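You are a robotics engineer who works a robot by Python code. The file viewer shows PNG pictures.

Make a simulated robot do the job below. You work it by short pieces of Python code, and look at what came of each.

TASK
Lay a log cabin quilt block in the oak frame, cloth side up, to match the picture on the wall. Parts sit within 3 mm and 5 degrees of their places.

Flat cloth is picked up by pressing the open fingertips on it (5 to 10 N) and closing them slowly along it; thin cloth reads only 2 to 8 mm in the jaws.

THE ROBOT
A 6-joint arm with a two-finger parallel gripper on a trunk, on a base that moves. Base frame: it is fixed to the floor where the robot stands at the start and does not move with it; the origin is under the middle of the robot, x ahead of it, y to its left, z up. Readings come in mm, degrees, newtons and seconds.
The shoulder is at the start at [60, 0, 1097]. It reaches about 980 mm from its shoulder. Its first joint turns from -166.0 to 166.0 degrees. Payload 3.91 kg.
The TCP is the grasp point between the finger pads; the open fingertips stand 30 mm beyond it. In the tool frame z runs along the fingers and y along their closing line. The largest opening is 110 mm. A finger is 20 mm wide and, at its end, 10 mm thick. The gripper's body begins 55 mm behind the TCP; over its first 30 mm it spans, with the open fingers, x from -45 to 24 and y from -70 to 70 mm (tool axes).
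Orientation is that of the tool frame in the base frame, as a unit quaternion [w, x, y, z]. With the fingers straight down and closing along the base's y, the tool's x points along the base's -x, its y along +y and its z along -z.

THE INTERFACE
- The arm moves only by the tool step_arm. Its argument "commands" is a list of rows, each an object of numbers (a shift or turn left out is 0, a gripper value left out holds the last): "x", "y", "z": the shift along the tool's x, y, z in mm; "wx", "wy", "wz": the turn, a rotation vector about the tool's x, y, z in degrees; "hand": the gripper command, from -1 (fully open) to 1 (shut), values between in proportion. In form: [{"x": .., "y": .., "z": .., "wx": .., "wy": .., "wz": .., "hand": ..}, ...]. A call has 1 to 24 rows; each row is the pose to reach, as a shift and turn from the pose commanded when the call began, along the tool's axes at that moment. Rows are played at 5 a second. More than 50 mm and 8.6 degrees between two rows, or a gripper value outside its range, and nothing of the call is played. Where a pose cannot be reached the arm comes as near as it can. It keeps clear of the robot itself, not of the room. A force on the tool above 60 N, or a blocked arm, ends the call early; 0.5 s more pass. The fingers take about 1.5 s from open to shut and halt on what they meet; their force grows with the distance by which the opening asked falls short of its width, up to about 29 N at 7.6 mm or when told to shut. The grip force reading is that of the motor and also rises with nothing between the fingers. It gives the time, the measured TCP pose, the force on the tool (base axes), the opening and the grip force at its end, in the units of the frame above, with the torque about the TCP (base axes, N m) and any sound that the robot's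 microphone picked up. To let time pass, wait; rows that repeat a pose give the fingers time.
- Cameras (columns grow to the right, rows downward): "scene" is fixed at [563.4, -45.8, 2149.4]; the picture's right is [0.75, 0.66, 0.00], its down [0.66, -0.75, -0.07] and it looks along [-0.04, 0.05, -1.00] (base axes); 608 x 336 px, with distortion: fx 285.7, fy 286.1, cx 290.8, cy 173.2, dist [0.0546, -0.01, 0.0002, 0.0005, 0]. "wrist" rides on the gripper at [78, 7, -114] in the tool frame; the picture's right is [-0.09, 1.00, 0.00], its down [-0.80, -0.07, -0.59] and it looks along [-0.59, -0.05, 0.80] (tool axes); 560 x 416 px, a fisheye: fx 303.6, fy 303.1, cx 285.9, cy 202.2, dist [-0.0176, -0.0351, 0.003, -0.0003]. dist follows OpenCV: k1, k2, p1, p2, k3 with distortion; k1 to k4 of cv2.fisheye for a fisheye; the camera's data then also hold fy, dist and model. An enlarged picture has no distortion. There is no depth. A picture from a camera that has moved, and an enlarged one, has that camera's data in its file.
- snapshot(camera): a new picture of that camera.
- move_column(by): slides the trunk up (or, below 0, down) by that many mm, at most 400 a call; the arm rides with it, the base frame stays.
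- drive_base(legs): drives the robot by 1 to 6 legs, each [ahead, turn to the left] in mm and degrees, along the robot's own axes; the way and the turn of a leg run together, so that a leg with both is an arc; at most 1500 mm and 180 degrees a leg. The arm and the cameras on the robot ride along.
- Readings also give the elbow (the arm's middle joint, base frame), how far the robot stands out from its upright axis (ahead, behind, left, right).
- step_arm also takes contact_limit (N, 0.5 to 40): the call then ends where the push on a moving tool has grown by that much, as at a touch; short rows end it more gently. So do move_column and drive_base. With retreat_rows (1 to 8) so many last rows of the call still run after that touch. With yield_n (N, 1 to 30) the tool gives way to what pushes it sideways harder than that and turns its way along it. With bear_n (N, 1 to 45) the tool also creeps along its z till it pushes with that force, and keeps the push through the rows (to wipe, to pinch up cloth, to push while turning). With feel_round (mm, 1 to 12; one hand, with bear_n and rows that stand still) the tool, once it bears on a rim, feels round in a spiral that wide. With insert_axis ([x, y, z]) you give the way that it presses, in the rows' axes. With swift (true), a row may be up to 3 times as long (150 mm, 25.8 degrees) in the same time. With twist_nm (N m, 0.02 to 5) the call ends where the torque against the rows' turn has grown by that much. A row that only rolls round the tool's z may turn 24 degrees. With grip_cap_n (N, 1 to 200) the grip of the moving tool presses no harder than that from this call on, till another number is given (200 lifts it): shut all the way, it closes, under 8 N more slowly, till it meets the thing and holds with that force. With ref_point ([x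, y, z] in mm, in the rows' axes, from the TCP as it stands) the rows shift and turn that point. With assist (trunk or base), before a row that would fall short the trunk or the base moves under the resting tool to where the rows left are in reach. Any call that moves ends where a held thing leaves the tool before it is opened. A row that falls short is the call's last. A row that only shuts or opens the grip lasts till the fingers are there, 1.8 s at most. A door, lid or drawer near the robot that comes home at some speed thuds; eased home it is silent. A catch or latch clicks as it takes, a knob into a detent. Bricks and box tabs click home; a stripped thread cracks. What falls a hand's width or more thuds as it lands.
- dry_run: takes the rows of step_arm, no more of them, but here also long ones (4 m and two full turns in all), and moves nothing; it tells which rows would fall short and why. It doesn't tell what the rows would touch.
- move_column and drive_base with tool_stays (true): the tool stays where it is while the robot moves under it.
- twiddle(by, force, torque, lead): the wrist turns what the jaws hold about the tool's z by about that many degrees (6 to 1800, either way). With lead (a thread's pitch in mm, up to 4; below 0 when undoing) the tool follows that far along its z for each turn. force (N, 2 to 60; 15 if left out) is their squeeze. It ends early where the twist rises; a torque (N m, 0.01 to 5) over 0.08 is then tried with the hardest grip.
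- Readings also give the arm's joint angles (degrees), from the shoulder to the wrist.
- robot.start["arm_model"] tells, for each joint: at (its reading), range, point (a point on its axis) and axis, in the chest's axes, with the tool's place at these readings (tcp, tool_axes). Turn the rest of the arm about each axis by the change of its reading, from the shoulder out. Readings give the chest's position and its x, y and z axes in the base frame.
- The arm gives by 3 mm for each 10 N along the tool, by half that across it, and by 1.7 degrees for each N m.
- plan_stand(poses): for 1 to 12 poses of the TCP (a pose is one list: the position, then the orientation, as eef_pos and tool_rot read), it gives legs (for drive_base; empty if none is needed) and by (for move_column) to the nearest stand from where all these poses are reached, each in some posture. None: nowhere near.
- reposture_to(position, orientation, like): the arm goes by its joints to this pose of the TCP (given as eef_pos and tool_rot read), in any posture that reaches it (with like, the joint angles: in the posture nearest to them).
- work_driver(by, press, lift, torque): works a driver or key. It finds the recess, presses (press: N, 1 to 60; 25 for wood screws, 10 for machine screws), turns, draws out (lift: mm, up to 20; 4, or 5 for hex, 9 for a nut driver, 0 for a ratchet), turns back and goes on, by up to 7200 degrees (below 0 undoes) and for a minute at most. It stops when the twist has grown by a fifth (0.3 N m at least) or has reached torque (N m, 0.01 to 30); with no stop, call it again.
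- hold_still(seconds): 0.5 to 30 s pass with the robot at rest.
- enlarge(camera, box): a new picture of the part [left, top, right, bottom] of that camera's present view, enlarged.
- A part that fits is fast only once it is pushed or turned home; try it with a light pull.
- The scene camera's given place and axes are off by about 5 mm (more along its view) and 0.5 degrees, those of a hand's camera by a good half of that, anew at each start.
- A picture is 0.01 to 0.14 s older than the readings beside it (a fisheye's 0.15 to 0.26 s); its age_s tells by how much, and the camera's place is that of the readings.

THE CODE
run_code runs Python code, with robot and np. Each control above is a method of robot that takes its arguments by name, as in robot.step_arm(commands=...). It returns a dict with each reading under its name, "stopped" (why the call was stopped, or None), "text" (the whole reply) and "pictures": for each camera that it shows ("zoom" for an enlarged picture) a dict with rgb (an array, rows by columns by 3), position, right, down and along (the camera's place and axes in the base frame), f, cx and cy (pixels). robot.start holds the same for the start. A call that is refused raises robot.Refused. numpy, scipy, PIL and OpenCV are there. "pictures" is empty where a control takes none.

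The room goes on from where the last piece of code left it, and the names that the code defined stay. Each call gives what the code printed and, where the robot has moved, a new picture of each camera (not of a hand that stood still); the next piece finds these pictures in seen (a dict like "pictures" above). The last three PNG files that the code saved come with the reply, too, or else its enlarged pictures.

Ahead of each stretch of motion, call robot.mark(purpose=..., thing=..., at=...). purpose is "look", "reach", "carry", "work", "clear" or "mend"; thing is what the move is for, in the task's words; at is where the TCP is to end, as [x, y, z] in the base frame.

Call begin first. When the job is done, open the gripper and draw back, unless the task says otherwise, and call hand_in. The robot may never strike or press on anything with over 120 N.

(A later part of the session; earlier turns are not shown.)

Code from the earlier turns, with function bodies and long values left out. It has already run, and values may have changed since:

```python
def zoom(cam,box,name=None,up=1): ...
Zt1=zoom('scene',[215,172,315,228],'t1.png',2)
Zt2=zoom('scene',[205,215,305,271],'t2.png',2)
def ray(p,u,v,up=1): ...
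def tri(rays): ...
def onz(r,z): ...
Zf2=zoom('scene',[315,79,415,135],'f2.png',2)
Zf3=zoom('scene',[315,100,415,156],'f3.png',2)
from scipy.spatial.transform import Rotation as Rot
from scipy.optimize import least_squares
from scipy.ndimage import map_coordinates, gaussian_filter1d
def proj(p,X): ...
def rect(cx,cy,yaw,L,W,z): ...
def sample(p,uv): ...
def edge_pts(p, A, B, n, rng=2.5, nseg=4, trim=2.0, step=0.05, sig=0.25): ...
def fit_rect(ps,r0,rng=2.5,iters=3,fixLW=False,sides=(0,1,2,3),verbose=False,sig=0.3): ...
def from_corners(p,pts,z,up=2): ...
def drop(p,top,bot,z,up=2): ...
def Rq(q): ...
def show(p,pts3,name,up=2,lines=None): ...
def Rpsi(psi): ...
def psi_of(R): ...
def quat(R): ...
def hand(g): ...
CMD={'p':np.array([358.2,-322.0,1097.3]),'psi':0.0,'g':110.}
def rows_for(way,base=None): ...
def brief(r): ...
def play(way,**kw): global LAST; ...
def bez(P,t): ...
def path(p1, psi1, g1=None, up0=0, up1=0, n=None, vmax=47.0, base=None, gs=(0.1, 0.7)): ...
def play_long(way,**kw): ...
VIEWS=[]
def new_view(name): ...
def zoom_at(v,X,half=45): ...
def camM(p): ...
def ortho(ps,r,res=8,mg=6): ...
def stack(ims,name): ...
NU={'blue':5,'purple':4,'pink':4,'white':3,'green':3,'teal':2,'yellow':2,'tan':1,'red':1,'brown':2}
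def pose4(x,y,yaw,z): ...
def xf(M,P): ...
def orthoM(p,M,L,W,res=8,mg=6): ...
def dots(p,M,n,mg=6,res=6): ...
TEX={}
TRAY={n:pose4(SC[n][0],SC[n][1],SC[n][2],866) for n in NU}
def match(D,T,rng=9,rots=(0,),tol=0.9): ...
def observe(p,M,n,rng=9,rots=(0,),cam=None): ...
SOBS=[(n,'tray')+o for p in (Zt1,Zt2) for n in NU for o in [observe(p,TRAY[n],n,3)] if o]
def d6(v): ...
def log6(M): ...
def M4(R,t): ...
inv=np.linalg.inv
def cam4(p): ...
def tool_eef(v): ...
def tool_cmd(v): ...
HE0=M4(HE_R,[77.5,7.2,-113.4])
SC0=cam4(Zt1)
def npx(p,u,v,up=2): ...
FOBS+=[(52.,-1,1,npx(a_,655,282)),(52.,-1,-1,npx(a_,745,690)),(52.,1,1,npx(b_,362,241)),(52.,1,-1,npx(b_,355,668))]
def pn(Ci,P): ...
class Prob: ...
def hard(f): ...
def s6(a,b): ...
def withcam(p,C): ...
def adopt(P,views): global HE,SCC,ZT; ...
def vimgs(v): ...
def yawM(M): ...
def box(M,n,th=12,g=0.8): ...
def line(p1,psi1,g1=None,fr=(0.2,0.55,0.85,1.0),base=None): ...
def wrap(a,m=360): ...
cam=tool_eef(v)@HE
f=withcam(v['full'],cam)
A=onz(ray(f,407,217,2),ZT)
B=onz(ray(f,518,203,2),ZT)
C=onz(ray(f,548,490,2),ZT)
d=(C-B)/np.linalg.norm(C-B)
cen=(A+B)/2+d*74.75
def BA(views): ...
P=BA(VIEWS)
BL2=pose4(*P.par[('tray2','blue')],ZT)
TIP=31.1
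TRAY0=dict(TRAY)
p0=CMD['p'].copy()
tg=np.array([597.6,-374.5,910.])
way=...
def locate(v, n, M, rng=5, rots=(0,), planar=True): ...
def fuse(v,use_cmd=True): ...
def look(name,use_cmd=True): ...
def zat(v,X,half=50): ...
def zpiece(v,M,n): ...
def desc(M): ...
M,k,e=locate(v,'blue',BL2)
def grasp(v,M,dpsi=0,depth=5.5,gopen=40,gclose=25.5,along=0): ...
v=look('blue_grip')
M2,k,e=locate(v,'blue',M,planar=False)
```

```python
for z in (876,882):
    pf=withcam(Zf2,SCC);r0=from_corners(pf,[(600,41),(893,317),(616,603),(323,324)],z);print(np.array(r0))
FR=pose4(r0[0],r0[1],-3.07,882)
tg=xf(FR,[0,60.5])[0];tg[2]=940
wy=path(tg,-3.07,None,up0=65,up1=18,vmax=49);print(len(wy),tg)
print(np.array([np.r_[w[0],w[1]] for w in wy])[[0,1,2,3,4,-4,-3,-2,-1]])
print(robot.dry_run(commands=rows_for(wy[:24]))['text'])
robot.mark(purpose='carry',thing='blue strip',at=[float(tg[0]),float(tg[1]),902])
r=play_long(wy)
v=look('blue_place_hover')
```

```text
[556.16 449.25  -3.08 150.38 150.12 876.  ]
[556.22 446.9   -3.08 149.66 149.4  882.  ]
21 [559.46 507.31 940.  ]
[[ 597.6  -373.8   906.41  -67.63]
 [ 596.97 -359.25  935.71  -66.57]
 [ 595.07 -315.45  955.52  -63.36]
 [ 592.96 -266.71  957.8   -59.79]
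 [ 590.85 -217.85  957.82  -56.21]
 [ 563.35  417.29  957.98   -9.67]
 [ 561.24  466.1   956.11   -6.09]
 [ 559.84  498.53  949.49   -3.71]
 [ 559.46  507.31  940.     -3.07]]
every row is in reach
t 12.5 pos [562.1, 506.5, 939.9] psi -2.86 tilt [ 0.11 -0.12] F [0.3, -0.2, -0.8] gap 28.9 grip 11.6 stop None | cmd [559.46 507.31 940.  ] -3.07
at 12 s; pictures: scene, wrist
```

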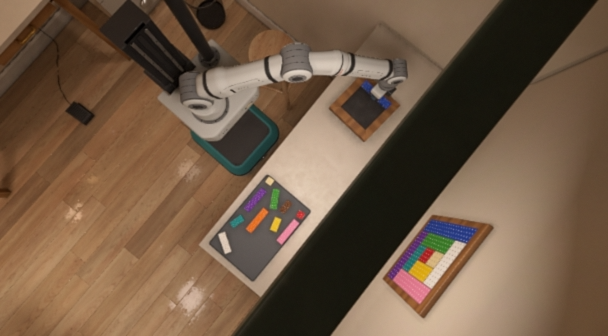

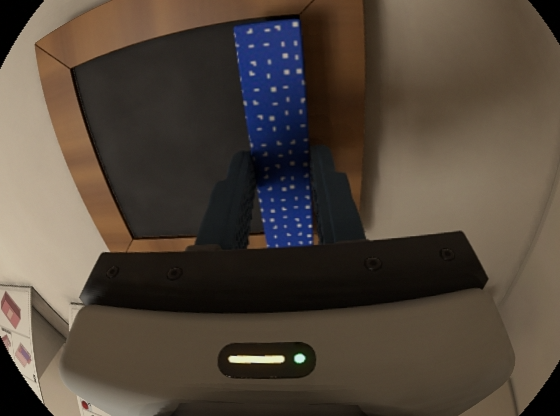

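```python
for bx in [[30,25,130,125],[95,190,185,265],[255,0,345,70],[60,110,160,210],[120,0,230,90],[295,70,385,160],[200,195,280,260],[320,150,400,235]]:
    v['imgs'].append(robot.enlarge(camera='wrist',box=bx)['pictures']['zoom'])
ims=vimgs(v)
for i,nm in enumerate('abc'): show(ims[i],None,nm+'.png',2)
```

```text
at 12 s; pictures: a.png, b.png, c.png
```

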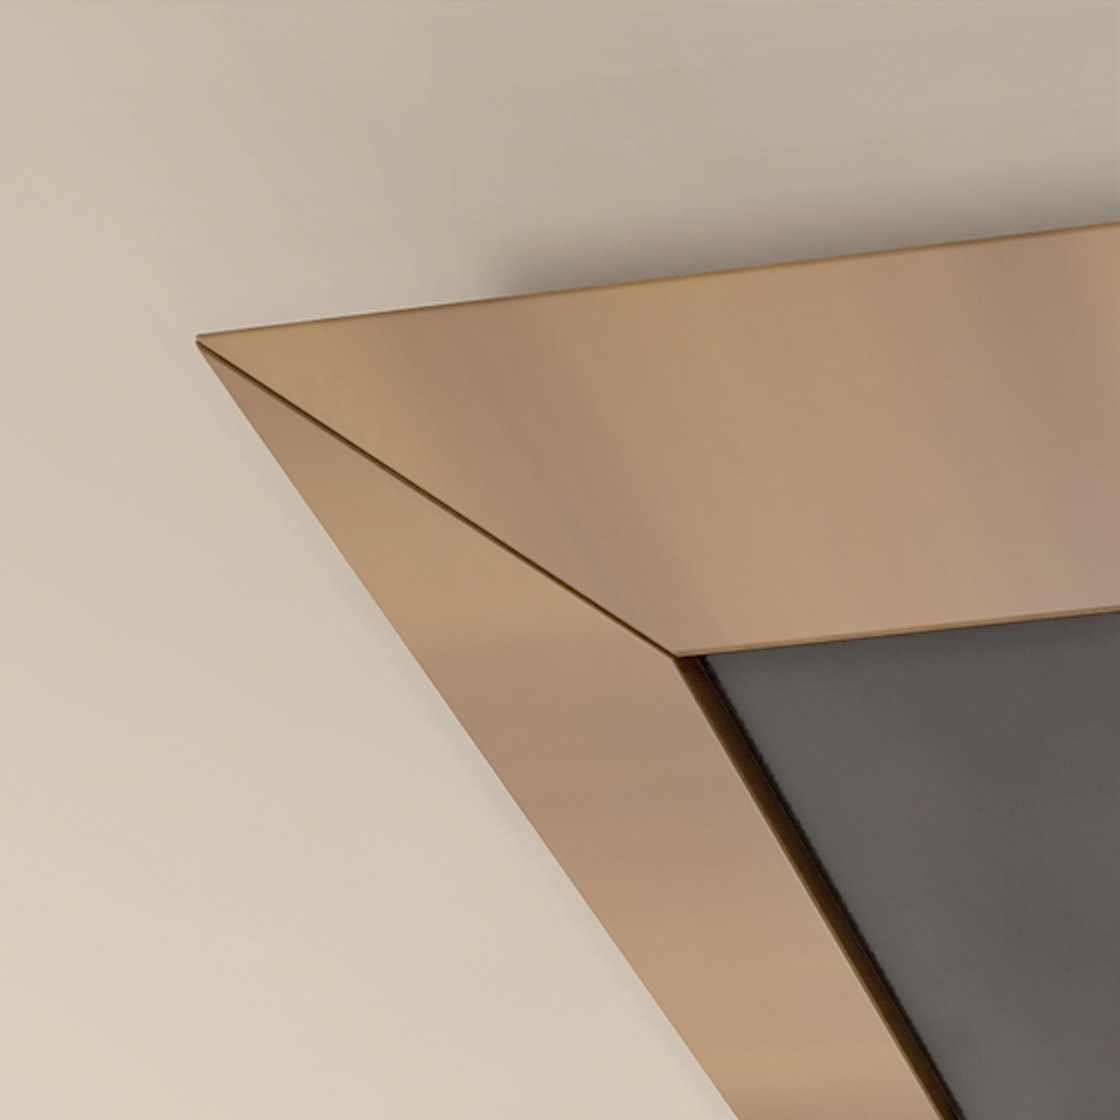

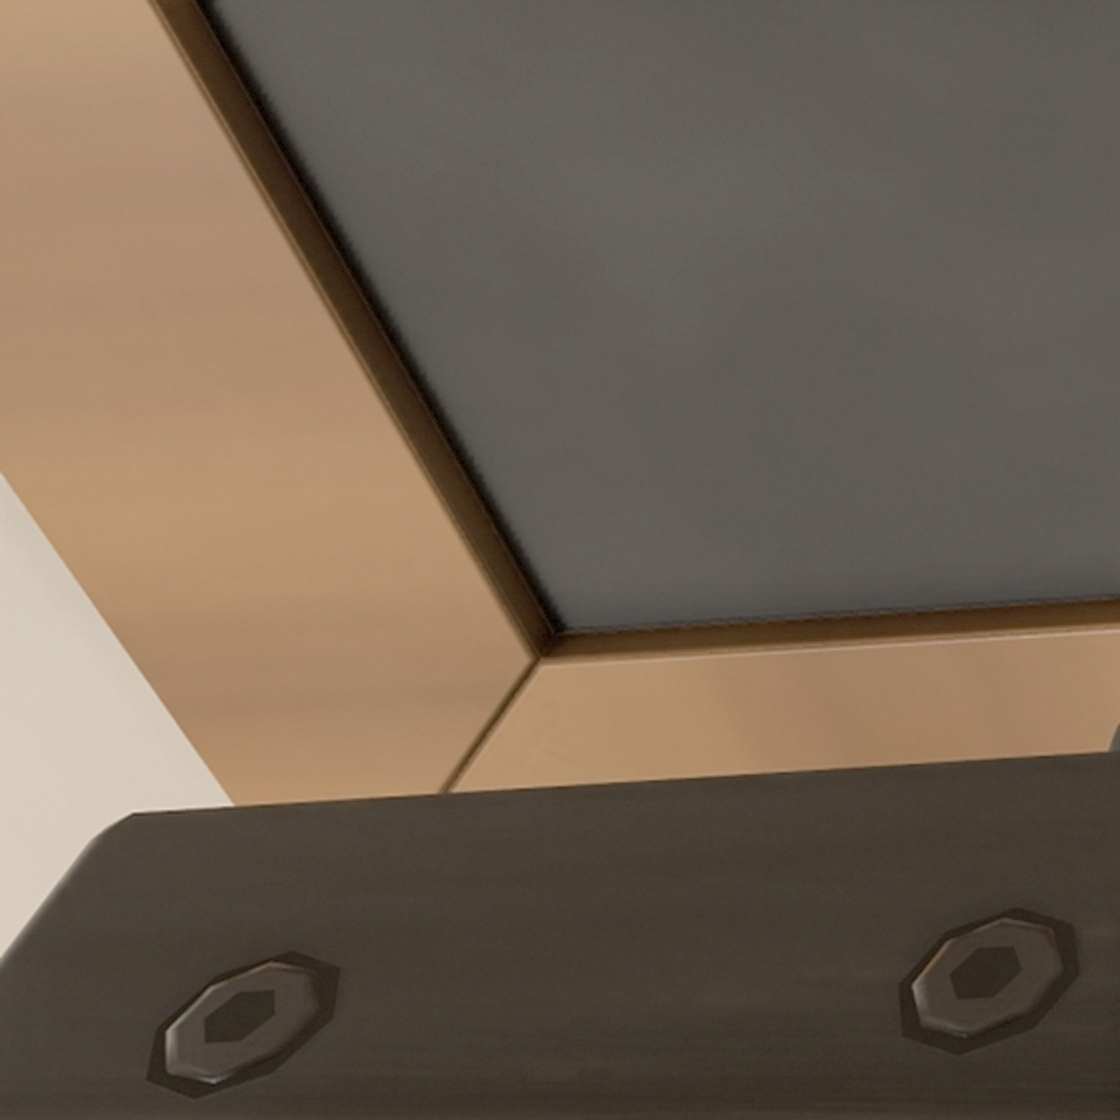

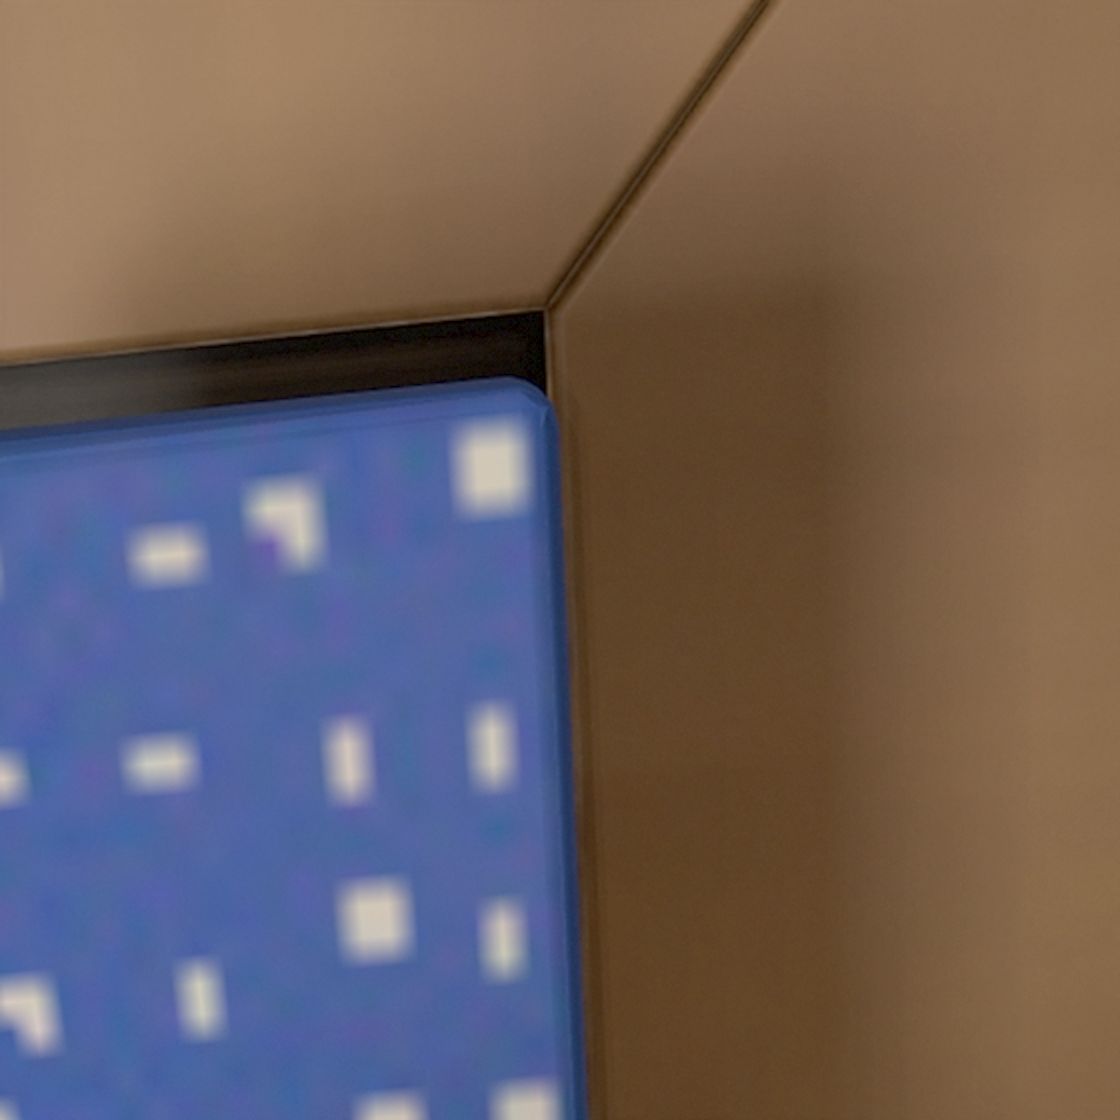

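```python
fuse(v,False);v['full_c']=withcam(v['full'],v['cam']);print(v['tool'][:3,3],psi_of(v['tool'][:3,:3]))
ims=vimgs(v);pf=withcam(Zf2,SCC)
cw=[(ims[0],(678,657)),(ims[1],(540,657)),(ims[2],(549,309)),(ims[0],(196,340))];cs=[(323,324),(616,603),(600,41),(192,326)]
for (p,a),b_ in zip(cw,cs): print(tri([ray(p,*a,2),ray(pf,*b_,2)]))
for z in (874,877,880,883):
    W=np.array([onz(ray(p,*a,2),z) for p,a in cw]);S=np.array([onz(ray(pf,*a,2),z) for a in cs])
    print(z,[round(np.linalg.norm(X[i]-X[0]),2) for X in (W,S) for i in (1,2,3)],W[0],S[0],np.degrees(np.arctan2(*(W[1]-W[0])[1::-1])),np.degrees(np.arctan2(*(W[2]-W[0])[1::-1])))
print('depth',drop(ims[1],(540,657),(556,632),880))
INH=inv(VIEWS[-2]['tool'])@M2
zpiece(v,v['tool']@INH,'blue')
Mh,k,e=locate(v,'blue',v['tool']@INH,planar=False);print(desc(Mh),k,e,'in tool',desc(inv(v['tool'])@Mh))
```

```text
[561.58 506.82 939.75] -2.898966953571021
(array([478.1 , 376.03, 882.78]), [np.float64(0.22564513175141246), np.float64(0.2256451317512659)])
(array([627.71, 368.32, 882.89]), [np.float64(0.5534600598028996), np.float64(0.5534600598029437)])
(array([485.53, 526.4 , 880.34]), [np.float64(0.47688396298316715), np.float64(0.47688396298331887)])
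(array([442.14, 343.42, 882.74]), [np.float64(0.23711091307438664), np.float64(0.23711091307433033)])
874 [np.float64(158.08), np.float64(158.4), np.float64(51.03), np.float64(150.66), np.float64(150.39), np.float64(48.88)] [478.06 368.57 874.  ] [477.23 378.98 874.  ] -2.9128349769437603 87.09188401801148
877 [np.float64(155.4), np.float64(155.71), np.float64(50.17), np.float64(150.3), np.float64(150.03), np.float64(48.76)] [478.15 371.12 877.  ] [477.45 377.97 877.  ] -2.912834976943752 87.09188401801148
880 [np.float64(152.72), np.float64(153.03), np.float64(49.3), np.float64(149.94), np.float64(149.68), np.float64(48.64)] [478.24 373.68 880.  ] [477.67 376.96 880.  ] -2.9128349769437434 87.09188401801148
883 [np.float64(150.04), np.float64(150.34), np.float64(48.44), np.float64(149.58), np.float64(149.32), np.float64(48.53)] [478.33 376.24 883.  ] [477.89 375.96 883.  ] -2.9128349769437354 87.0918840180115
depth 3.102710204149389
xyz [561.2  506.59 914.51] yaw -2.78 tilt [-0.28  0.14] 102 0.38274176882847916 in tool xyz [ 0.42 -0.18 25.24] yaw 179.88 tilt [ 0.16 -0.04]
at 12 s; pictures: 085_zoom.png, 086_zoom.png, 087_zoom.png
```

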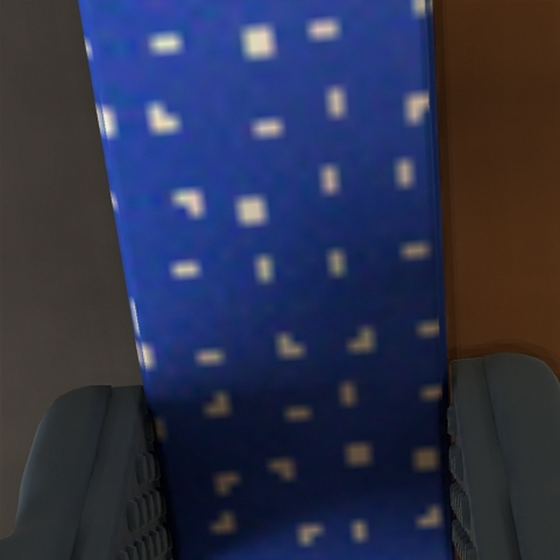

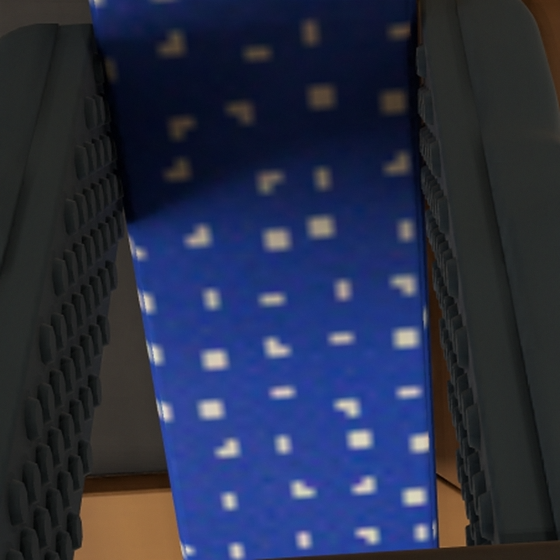

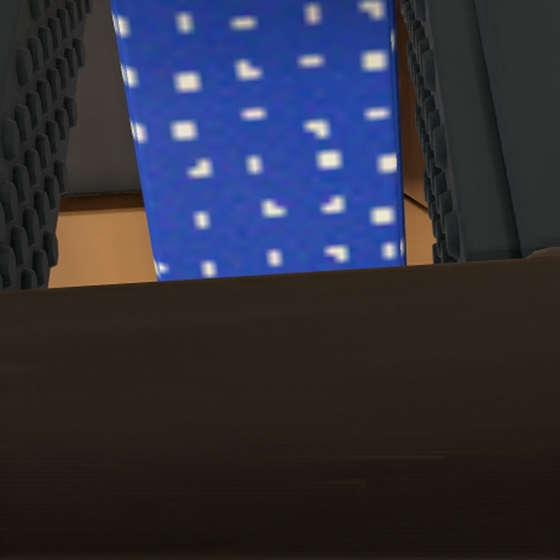

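```python
Sb=[zoom('scene',[315,72,415,128]) for i in range(1)]
p=withcam(Sb[0],SCC)
o=observe(Sb[0],Mh,'blue',4,cam=SCC);print(len(o[0]) if o else None)
show(p,None,'a.png',2,box(Mh,'blue',g=0.6)[:1])
def profile(p,M,A,B,n,rng=3,step=0.04):
    # colour profile across a line A-B (frame coords of M), along n
    t=np.linspace(0,1,60);s=np.arange(-rng,rng+1e-6,step);A=np.array(A,float);B=np.array(B,float);n=np.array(n,float)
    Pp=A+t[:,None,None]*(B-A)+s[None,:,None]*n
    uv=proj(p,xf(M,Pp.reshape(-1,Pp.shape[-1]))).reshape(len(t),len(s),2)
    return s,np.nanmedian(sample(p,uv),0)
import matplotlib;matplotlib.use('Agg');import matplotlib.pyplot as plt
```

```text
5.97 times; it has an f, cx and cy of its own (333, 608, 3) 1706.2 -134.3 599.1
47
Traceback (most recent call last):
  File "code23", line 12, in <module>
    import matplotlib;matplotlib.use('Agg');import matplotlib.pyplot as plt
    ^^^^^^^^^^^^^^^^^
ModuleNotFoundError: No module named 'matplotlib'
at 12 s; pictures: a.png
```

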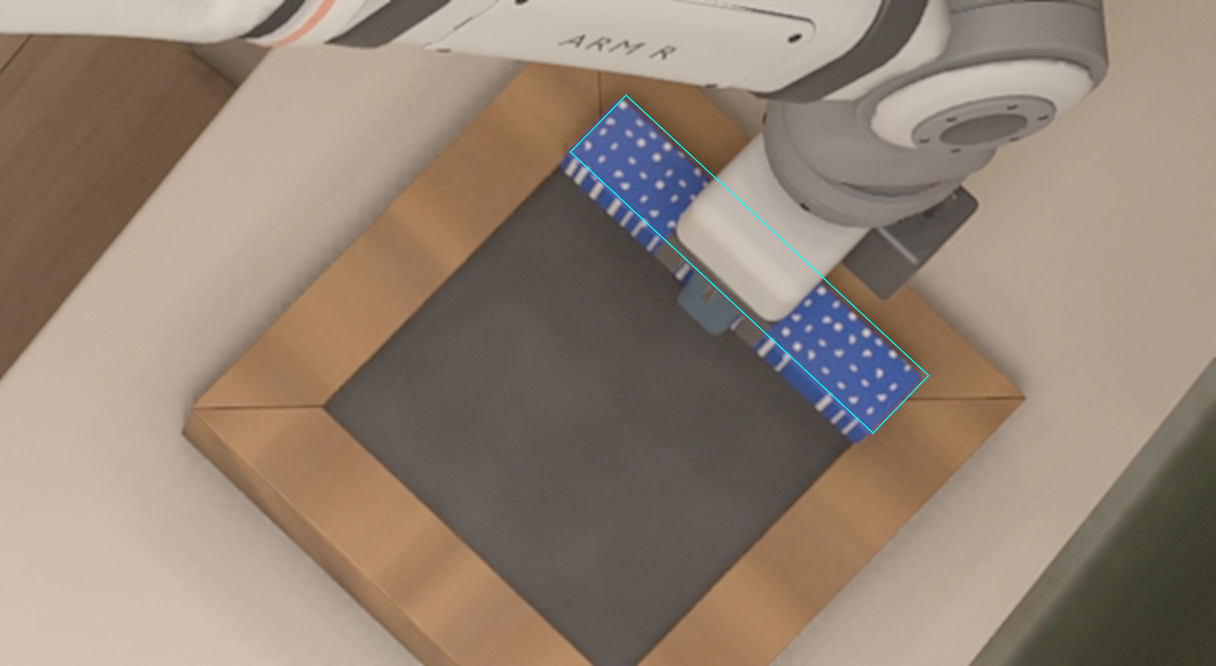

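```python
FR=pose4(556.7,447.5,-2.92,882.8);FA,FB=75.2,109.3
def side_pts(k,h,t):  # k: 0 +x,1 +y,2 -x,3 -y
    n=np.array([[1,0],[0,1],[-1,0],[0,-1]][k],float);d=np.array([-n[1],n[0]]);return n*h+d*t,n,d
def frame_obs(p,FRm,a,b,rng=1.6,sig=0.12,seg=10):
    # p carries its corrected camera. returns list of (kind,k,normalized pixel)
    out=[];cp=xf(inv(FRm),np.array(p['position']))[0]
    def nrm(P):
        uv=proj(p,xf(FRm,P))[0];return np.array([(uv[0]-p['cx'])/p['f'],(uv[1]-p['cy'])/p['f']])
    def wood(c): return c[0]>1.22*c[1] and c[1]>1.2*c[2] and c[0]>45
    for k in range(4):
        for kind,h in (('in',a),('out',b)):
            _,n,d=side_pts(k,h,0)
            sg=-1 if kind=='in' else 1   # direction out of the wood
            vis=(cp[:2]@n-h)*sg/cp[2]
            if vis>0.10: continue
            for t in np.arange(-h+6,h-seg-4,seg):
                A=n*h+d*t;B=n*h+d*(t+seg)
                s,pr=profile(p,FRm,A,B,n*sg,rng+1)
                if np.isnan(pr).any(): continue
                if not wood(pr[0]) or wood(pr[-1]): continue
                g=np.linalg.norm(gaussian_filter1d(pr,sig/0.04,axis=0,order=1),axis=1)*(np.abs(s)<rng)
                i=g.argmax()
                if abs(s[i])>rng-0.1: continue
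                out.append((kind,k,nrm((A+B)/2+n*sg*s[i])))
        u=np.array([[1,1],[-1,1],[-1,-1],[1,-1]][k],float);n=np.array([-u[1],u[0]])/2**.5
        for t in np.arange(a+2,b-7,6):
            s,pr=profile(p,FRm,u*t,u*(t+6),n,rng+1)
            if np.isnan(pr).any() or not(wood(pr[0]) and wood(pr[-1])): continue
            g=gaussian_filter1d(pr.sum(1),max(sig,0.2)/0.04);bg=np.linspace(g[0],g[-1],len(g));dd=(bg-g)/bg*(np.abs(s)<rng);i=dd.argmax()
            if dd[i]>0.08: out.append(('mit',k,nrm(u*(t+3)+n*s[i])))
    return out
RB=0.6
def frame_res(C,FRm,a,b,obs):
    Cf=inv(FRm)@C;o=Cf[:3,3];r=[]
    for kind,k,uv in obs:
        d=Cf[:3,:3]@np.r_[uv,1]
        if kind=='mit':
            u=np.array([[1,1],[-1,1],[-1,-1],[1,-1]][k],float);n=np.array([-u[1],u[0]])/2**.5
            X=o+d*(-0.25-o[2])/d[2];r.append(X[:2]@n)
        else:
            n=np.array([[1,0],[0,1],[-1,0],[0,-1]][k],float);sg=-1 if kind=='in' else 1;h=a if kind=='in' else b
            o2=np.array([(o[:2]@n-h)*sg+RB,o[2]+RB]);d2=np.array([d[:2]@n*sg,d[2]]);d2/=np.linalg.norm(d2)
            nn=np.array([-d2[1],d2[0]]);r.append(o2@nn-RB)
    return np.array(r)
import warnings;warnings.filterwarnings('ignore')
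v['fobs']=[x for p in vimgs(v) for x in frame_obs(p,FR,FA,FB)]
SFO=[x for p in (Zf2,Zf3) for x in frame_obs(withcam(p,SCC),FR,FA,FB,rng=2.2,sig=0.4)]
from collections import Counter
print(Counter((x[0],x[1]) for x in v['fobs']),Counter((x[0],x[1]) for x in SFO))
P=Prob();P.par={'sc':np.zeros(6),'fr':[556.7,447.5,-2.92,882.8],'ab':[FA,FB],'tr':np.zeros(6)}
P.add(hard(lambda d:d/s6(.5,.03)),'tr')
for n,_,ids,uv,f_ in SOBS:
    P.add((lambda X,uv:lambda s,t:(pn(inv(SCC@d6(s)),xf(pose4(560,-250,0,866)@d6(t)@inv(pose4(560,-250,0,866)),X))-uv)/1.5e-4)(xf(TRAY0[n],TEX[n][ids]),uv),'sc','tr')
P.add((lambda X,uv:lambda s:(pn(inv(SCC@d6(s)),X)-uv)/1e-4)(xf(Mh,TEX['blue'][o[0]]),o[1]),'sc')
P.add(lambda q,ab:frame_res(v['cam'],pose4(*q),*ab,v['fobs'])/0.1,'fr','ab')
P.add(lambda s,q,ab:frame_res(SCC@d6(s),pose4(*q),*ab,SFO)/0.2,'sc','fr','ab')
P.solve(20)
for k in P.par: print(k,P.par[k],P.sd[k])
def grp(obs,r):
    D={}
    for x,e in zip(obs,r): D.setdefault((x[0],x[1]),[]).append(e)
    return {k:(round(float(np.median(e)),2),round(float(np.std(e)),2)) for k,e in D.items()}
print(np.sqrt(np.mean(P.res[-3]**2)));print(grp(v['fobs'],P.res[-2]*0.1));print(grp(SFO,P.res[-1]*0.2))
```

```text
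Counter({('out', 3): 24, ('in', 2): 23, ('in', 1): 13, ('out', 2): 10, ('mit', 2): 5, ('mit', 3): 2, ('mit', 1): 2, ('out', 0): 1}) Counter({('out', 0): 37, ('in', 0): 28, ('in', 3): 28, ('out', 1): 18, ('in', 2): 18, ('out', 2): 12, ('mit', 0): 10, ('mit', 2): 10, ('mit', 3): 8, ('mit', 1): 2})
sc [-2.61  1.16 -1.26  0.02  0.18 -0.05] [0.8  0.78 0.31 0.03 0.03 0.01]
fr [557.37 447.44  -2.88 883.43] [0.02 0.02 0.01 0.05]
ab [ 75.43 109.82] [0.02 0.04]
tr [ 1.73  0.29  0.47  0.06 -0.04  0.03] [0.18 0.14 0.39 0.03 0.03 0.02]
0.5184180458340999
{('in', 2): (-0.02, 0.22), ('out', 2): (-0.19, 0.21), ('mit', 2): (0.03, 0.01), ('out', 3): (-0.0, 0.01), ('mit', 3): (-0.47, 0.0), ('in', 1): (-0.02, 0.41), ('mit', 1): (0.15, 0.02), ('out', 0): (-1.96, 0.0)}
{('in', 0): (0.06, 0.1), ('out', 0): (0.17, 0.13), ('mit', 0): (0.11, 0.17), ('out', 1): (-0.12, 0.09), ('mit', 1): (-0.11, 0.0), ('in', 2): (-0.04, 0.14), ('out', 2): (-0.31, 0.29), ('mit', 2): (-0.1, 0.21), ('in', 3): (0.08, 0.11), ('mit', 3): (-0.1, 0.07)}
at 12 s; pictures: none, as the robot has not moved
```

```python
SCF=SCC@d6(P.par['sc']);FR=pose4(*P.par['fr']);FA,FB=P.par['ab'];RB=0.8
def piece_edges(p,M,n,rng=1.5,sig=0.1,r=1.0,maxvis=0.03):
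    cp=xf(inv(M),np.array(p['position']))[0];hs=[NU[n]*15-0.35,14.65];out=[]
    for k in range(4):
        nn=np.array([[1,0],[0,1],[-1,0],[0,-1]][k],float);d=np.array([-nn[1],nn[0]]);h=hs[k%2];l=hs[1-k%2]
        tn=(h-cp[:2]@nn)/cp[2]
        if tn<-maxvis: continue
        for t in np.arange(-l+2.5,l-10,8):
            s,pr=profile(p,M,nn*h+d*t,nn*h+d*(t+8),nn,rng+1.5)
            if np.isnan(pr).any(): continue
            c=pr[:8].mean(0);c=c/c.sum();c1=pr[-8:].mean(0);c1=c1/c1.sum()
            if np.linalg.norm(c-COL[n])>0.07 or (np.linalg.norm(c1-COL[n])<0.06 and n!='white'): continue
            g=np.linalg.norm(gaussian_filter1d(pr,sig/0.04,axis=0,order=1),axis=1)*(np.abs(s)<rng);i=g.argmax()
            th=np.arctan(max(tn,0))
            out.append((k,h+s[i]+r*(np.cos(th)+np.sin(th)-1)/np.cos(th),tn))
    return out
COL={}
for n in NU:
    cs_=[orthoM(withcam(p,SCC),TRAY0[n],NU[n]*30-6,23,3,0)[0].reshape(-1,3) for p in (Zt1,Zt2)]
    c=np.nanmedian(np.vstack(cs_),0);COL[n]=c/c.sum()
def outline(v,M,n):
    E=[x for p in vimgs(v) for x in piece_edges(p,M,n)]
    return {k:(round(float(np.median([e[1] for e in E if e[0]==k])),2),sum(e[0]==k for e in E),round(float(np.std([e[1] for e in E if e[0]==k])),2)) for k in range(4) if any(e[0]==k for e in E)}
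print('now',outline(v,Mh,'blue'))
for vv,M_ in [(VIEWS[1],TRAY0['blue']),(VIEWS[3],BL2),(VIEWS[4],M2)]:
    Mx,k,e=locate(vv,'blue',M_,planar=False);print(vv['name'],outline(vv,Mx,'blue'),k,e)
for vv in VIEWS[:3]:
    for n in ('white','teal','pink','tan','yellow','purple'):
        Mx,k,e=locate(vv,n,TRAY0[n])
        if Mx is not None: print(vv['name'],n,outline(vv,Mx,n),k,round(e,2))
print('held in frame',desc(inv(FR)@Mh))
ims=vimgs(v);fr_l=[xf(FR,[[-FA,-FA],[FA,-FA],[FA,FA],[-FA,FA]]),xf(FR,[[-FA,-FA,-4],[FA,-FA,-4],[FA,FA,-4],[-FA,FA,-4]])]
show(ims[1],None,'a.png',2,fr_l);show(ims[2],None,'b.png',2,fr_l+box(Mh,'blue',g=0.7)[:1])
```

```text
now {1: (14.77, 33, 0.19), 2: (74.19, 6, 0.31), 3: (14.73, 31, 0.18)}
blue_hover {0: (74.97, 3, 0.02), 1: (14.8, 41, 0.23), 2: (74.81, 6, 0.01), 3: (14.48, 47, 0.13)} 160 0.2600479314883604
blue_hover2 {0: (74.27, 3, 0.02), 1: (14.81, 28, 0.16), 2: (74.73, 3, 0.02), 3: (14.63, 33, 0.13)} 109 0.3038186211616541
blue_grip {1: (14.81, 23, 0.07), 2: (74.73, 3, 0.02), 3: (14.57, 24, 0.14)} 93 0.6803265271727226
start white {0: (44.69, 3, 0.0), 1: (14.46, 10, 0.05), 3: (15.23, 10, 0.09)} 44 0.11
start teal {0: (29.26, 3, 0.02), 3: (14.49, 6, 0.09)} 26 0.18
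start tan {1: (14.54, 4, 0.02), 2: (14.24, 3, 0.02)} 12 0.11
start yellow {0: (29.71, 2, 0.02), 1: (14.59, 4, 0.15), 2: (29.59, 2, 0.02)} 26 0.16
start purple {0: (58.9, 6, 0.13), 3: (14.32, 14, 0.37)} 50 0.11
blue_hover white {0: (44.83, 3, 0.02), 2: (44.56, 3, 0.02), 3: (14.75, 10, 0.04)} 44 0.08
blue_hover teal {1: (14.61, 6, 0.17), 2: (29.77, 3, 0.06)} 26 0.11
blue_hover pink {0: (59.89, 6, 0.03), 1: (14.68, 17, 0.08)} 56 0.15
blue_hover yellow {1: (14.65, 7, 0.04)} 13 0.23
blue_low white {0: (44.76, 3, 0.27), 2: (44.55, 3, 0.02), 3: (14.78, 10, 0.04)} 44 0.11
blue_low teal {1: (14.57, 6, 0.11), 2: (29.74, 3, 0.03)} 26 0.09
blue_low pink {0: (59.45, 3, 0.27), 1: (14.63, 8, 0.08)} 26 0.06
blue_low purple {1: (14.73, 3, 0.07)} 13 0.05
held in frame xyz [ 0.85 59.26 31.07] yaw 0.10 tilt [-0.28  0.12]
at 12 s; pictures: a.png, b.png
```

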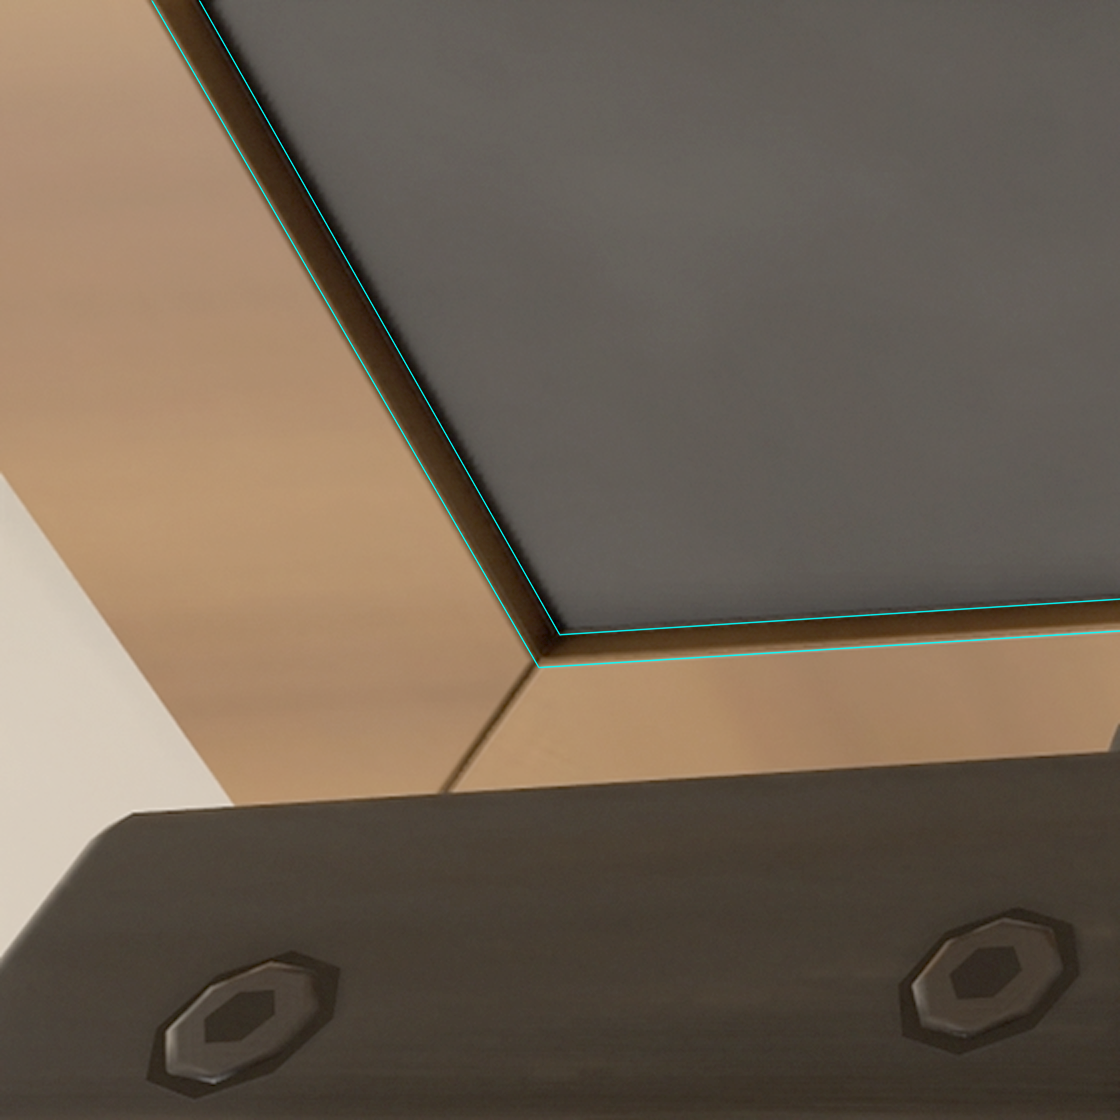

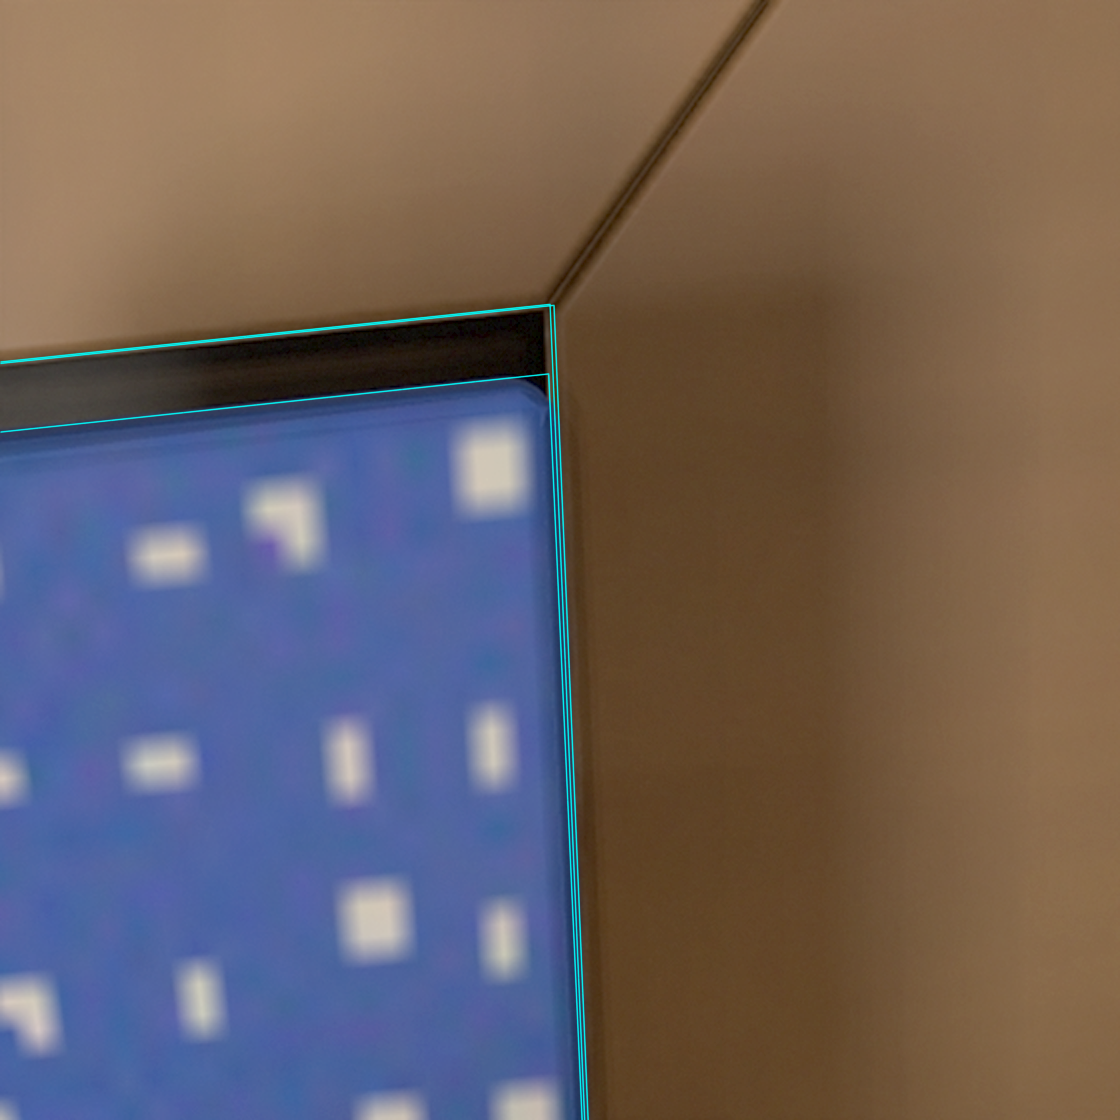

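```python
def piece_edges(p,M,n,rng=1.3,sig=0.1,r=1.0,maxvis=0.02):
    cp=xf(inv(M),np.array(p['position']))[0];hs=[NU[n]*15-0.3,14.7];out=[]
    for k in range(4):
        nn=np.array([[1,0],[0,1],[-1,0],[0,-1]][k],float);d=np.array([-nn[1],nn[0]]);h=hs[k%2];l=hs[1-k%2]
        tn=(h-cp[:2]@nn)/cp[2]
        if tn<-maxvis: continue
        for t in np.arange(-l+2.5,l-10,8):
            s,pr=profile(p,M,nn*h+d*t,nn*h+d*(t+8),nn,rng+1.5)
            if np.isnan(pr).any(): continue
            c=pr[:8].mean(0);c=c/c.sum();c1=pr[-8:].mean(0);c1=c1/c1.sum()
            if np.linalg.norm(c-COL[n])>0.08 or (np.linalg.norm(c1-COL[n])<0.06 and n!='white'): continue
            g=np.linalg.norm(gaussian_filter1d(pr,sig/0.04,axis=0,order=1),axis=1)*(np.abs(s)<rng)
            pk=np.where((g[1:-1]>g[:-2])&(g[1:-1]>=g[2:])&(g[1:-1]>0.6*g.max()))[0]+1
            if not len(pk): continue
            i=pk[-1];th=np.arctan(max(tn,0))
            out.append((k,nn*(h+s[i]+r*(np.cos(th)+np.sin(th)-1)/np.cos(th))+d*(t+4)))
    return out
EDG={n:[] for n in NU}
def fit_outline(n,E):
    hs=[NU[n]*15-0.3,14.7];N=np.array([[1,0],[0,1],[-1,0],[0,-1]],float)
    def res(q):
        Mi=inv(pose4(q[0],q[1],q[2],0))
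        return np.r_[[xf(Mi,x)[0,:2]@N[k]-hs[k%2] for k,x in E],q[:2]*0.1,q[2]*0.1]
    s=least_squares(res,np.zeros(3),loss='cauchy',f_scale=0.1)
    return s.x,{k:(round(float(np.median([e for (kk,_),e in zip(E,s.fun) if kk==k])),2),sum(kk==k for kk,_ in E)) for k in range(4) if any(kk==k for kk,_ in E)}
for vv,M_ in [(VIEWS[1],TRAY0['blue']),(VIEWS[3],BL2),(VIEWS[4],M2),(v,Mh)]:
    Mx,k,e=locate(vv,'blue',M_,planar=False);E=[x for p in vimgs(vv) for x in piece_edges(p,Mx,'blue')];EDG['blue']+=E
    print(vv['name'],fit_outline('blue',E))
q,info=fit_outline('blue',EDG['blue']);print(q,info)
def recentre(n,q):
    Q=pose4(q[0],q[1],q[2],0);TEX[n]=xf(inv(Q),TEX[n])[:,:2];TRAY[n]=TRAY[n]@Q;EDG[n]=[(k,xf(inv(Q),x)[0,:2]) for k,x in EDG[n]];return Q
Q=recentre('blue',q);Mh=Mh@Q;INH=inv(v['tool'])@Mh
H=inv(FR)@Mh;print(desc(H))
def delta_to(v,Mh,FRv,tx,ty,tz,tyaw):
    # command that brings the held piece to (tx,ty,tz,tyaw) of the frame as seen in this view
    H=inv(FRv)@Mh;dpsi=wrap(tyaw-yawM(H),90)
    Rz=Rot.from_euler('z',dpsi,degrees=True).as_matrix();T=v['tool'][:3,3]
    newT=xf(FRv,[tx,ty,tz])[0]-Rz@(Mh[:3,3]-T)
    return CMD['p']+newT-T,CMD['psi']+dpsi
p1,a1=delta_to(v,Mh,FR,-0.15,60.2,13.8,0);print(p1-CMD['p'],a1-CMD['psi'])
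r=play(line(p1,a1,None,fr=(0.4,0.8,1.0)),contact_limit=4)
```

```text
blue_hover (array([ 0.26,  0.11, -0.16]), {0: (-0.0, 3), 1: (0.01, 43), 3: (0.02, 47)})
blue_hover2 (array([-0.43,  0.1 , -0.15]), {0: (-0.01, 3), 1: (0.04, 27), 3: (0.03, 34)})
blue_grip (array([ 0.  ,  0.09, -0.15]), {1: (0.02, 22), 3: (0.02, 26)})
blue_place_hover (array([ 0.  ,  0.07, -0.14]), {1: (0.04, 32), 3: (0.02, 31)})
[ 0.25  0.1  -0.16] {0: (-0.33, 6), 1: (0.03, 124), 3: (0.03, 138)}
xyz [ 1.1  59.36 31.07] yaw -0.05 tilt [-0.28  0.12]
[ -1.21   0.9  -17.27] 0.052652054720709884
t 13.6 pos [560.0, 507.3, 922.0] psi -2.98 tilt [ 0.22 -0.23] F [0.2, 0.3, -0.2] gap 28.9 grip 11.1 stop None | cmd [558.25 508.21 922.73] -3.02
at 14 s; pictures: scene, wrist
```

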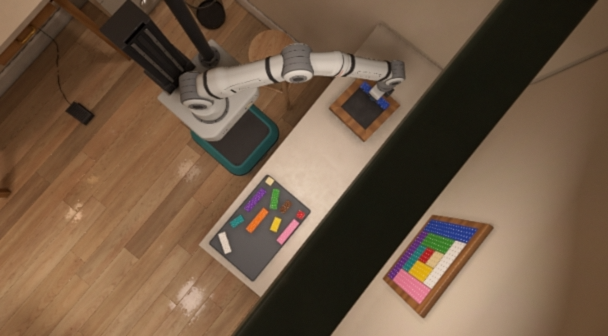

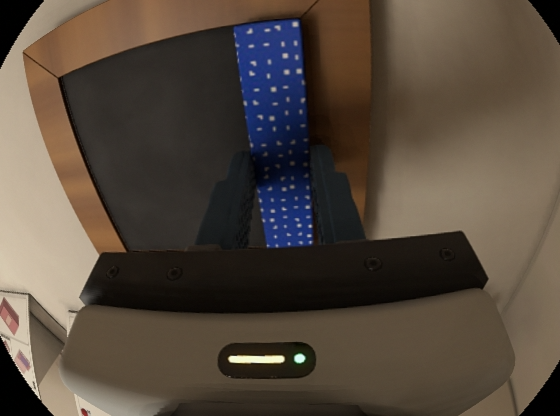

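```python
v=look('blue_low_hover',False)
for bx in [[15,25,115,125],[255,0,345,70],[215,0,305,70],[55,120,155,220],[120,0,230,90],[295,70,385,160],[320,150,400,235],[80,190,170,262]]:
    v['imgs'].append(robot.enlarge(camera='wrist',box=bx)['pictures']['zoom'])
zpiece(v,v['tool']@INH,'blue')
Mh,k,e=locate(v,'blue',v['tool']@INH,planar=False);print(desc(Mh),k,e,'in tool',desc(inv(v['tool'])@Mh))
def fit_frame(v,FR0,verbose=True):
    F=FR0
    for it in range(2):
        obs=[x for p in vimgs(v) for x in frame_obs(p,F,FA,FB,rng=2.0 if it==0 else 1.0)]
        s=least_squares(lambda q:np.r_[frame_res(v['cam'],F@d6(q),FA,FB,obs)/0.1,q[:3]/3,q[3:5]/0.08,q[5]/0.5],np.zeros(6),loss='cauchy')
        F=F@d6(s.x)
    v['fobs']=obs
    if verbose: print('frame',desc(F),grp(obs,s.fun[:len(obs)]*0.1))
    return F
Fv=fit_frame(v,FR);print('held',desc(inv(Fv)@Mh))
def fr_lines(F): return [xf(F,[[-FA,-FA,z],[FA,-FA,z],[FA,FA,z],[-FA,FA,z]]) for z in (0,-4)]
ims=vimgs(v);show(ims[1],None,'a.png',2);show(ims[2],None,'b.png',2,fr_lines(Fv)[:1]+box(Mh,'blue',g=0.6)[:1])
Sb2=zoom('scene',[315,72,415,128],'c.png',2)
o2=observe(Sb2,Mh,'blue',3,cam=SCF)
d=[onz((SCF[:3,3],SCF[:3,:3]@np.r_[u,1]),Mh[2,3]) for u in o2[1]]-xf(Mh,TEX['blue'][o2[0]]);print('scene vs wrist',d.mean(0),(xf(inv(FR),Mh[:3,3]+d.mean(0))))
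```

```text
xyz [559.37 507.06 897.52] yaw -2.99 tilt [-0.34  0.15] 113 0.41113906435196773 in tool xyz [ 0.18 -0.07 25.23] yaw -179.96 tilt [ 0.15 -0.05]
frame xyz [556.83 446.61 881.38] yaw -2.72 tilt [-0.77  0.02] {('in', 2): (-0.0, 0.18), ('out', 2): (0.03, 0.24), ('mit', 2): (-0.02, 0.05), ('out', 3): (0.02, 0.09), ('mit', 1): (-1.01, 0.02), ('in', 1): (-0.39, 0.35)}
held xyz [-0.12 60.5  16.14] yaw -0.27 tilt [0.42 0.14]
5.97 times; it has an f, cx and cy of its own (333, 608, 3) 1706.2 -134.3 599.1
scene vs wrist [-0.22  0.52  0.02] [[-1.25 60.14 14.1 ]]
at 14 s; pictures: a.png, b.png, c.png
```

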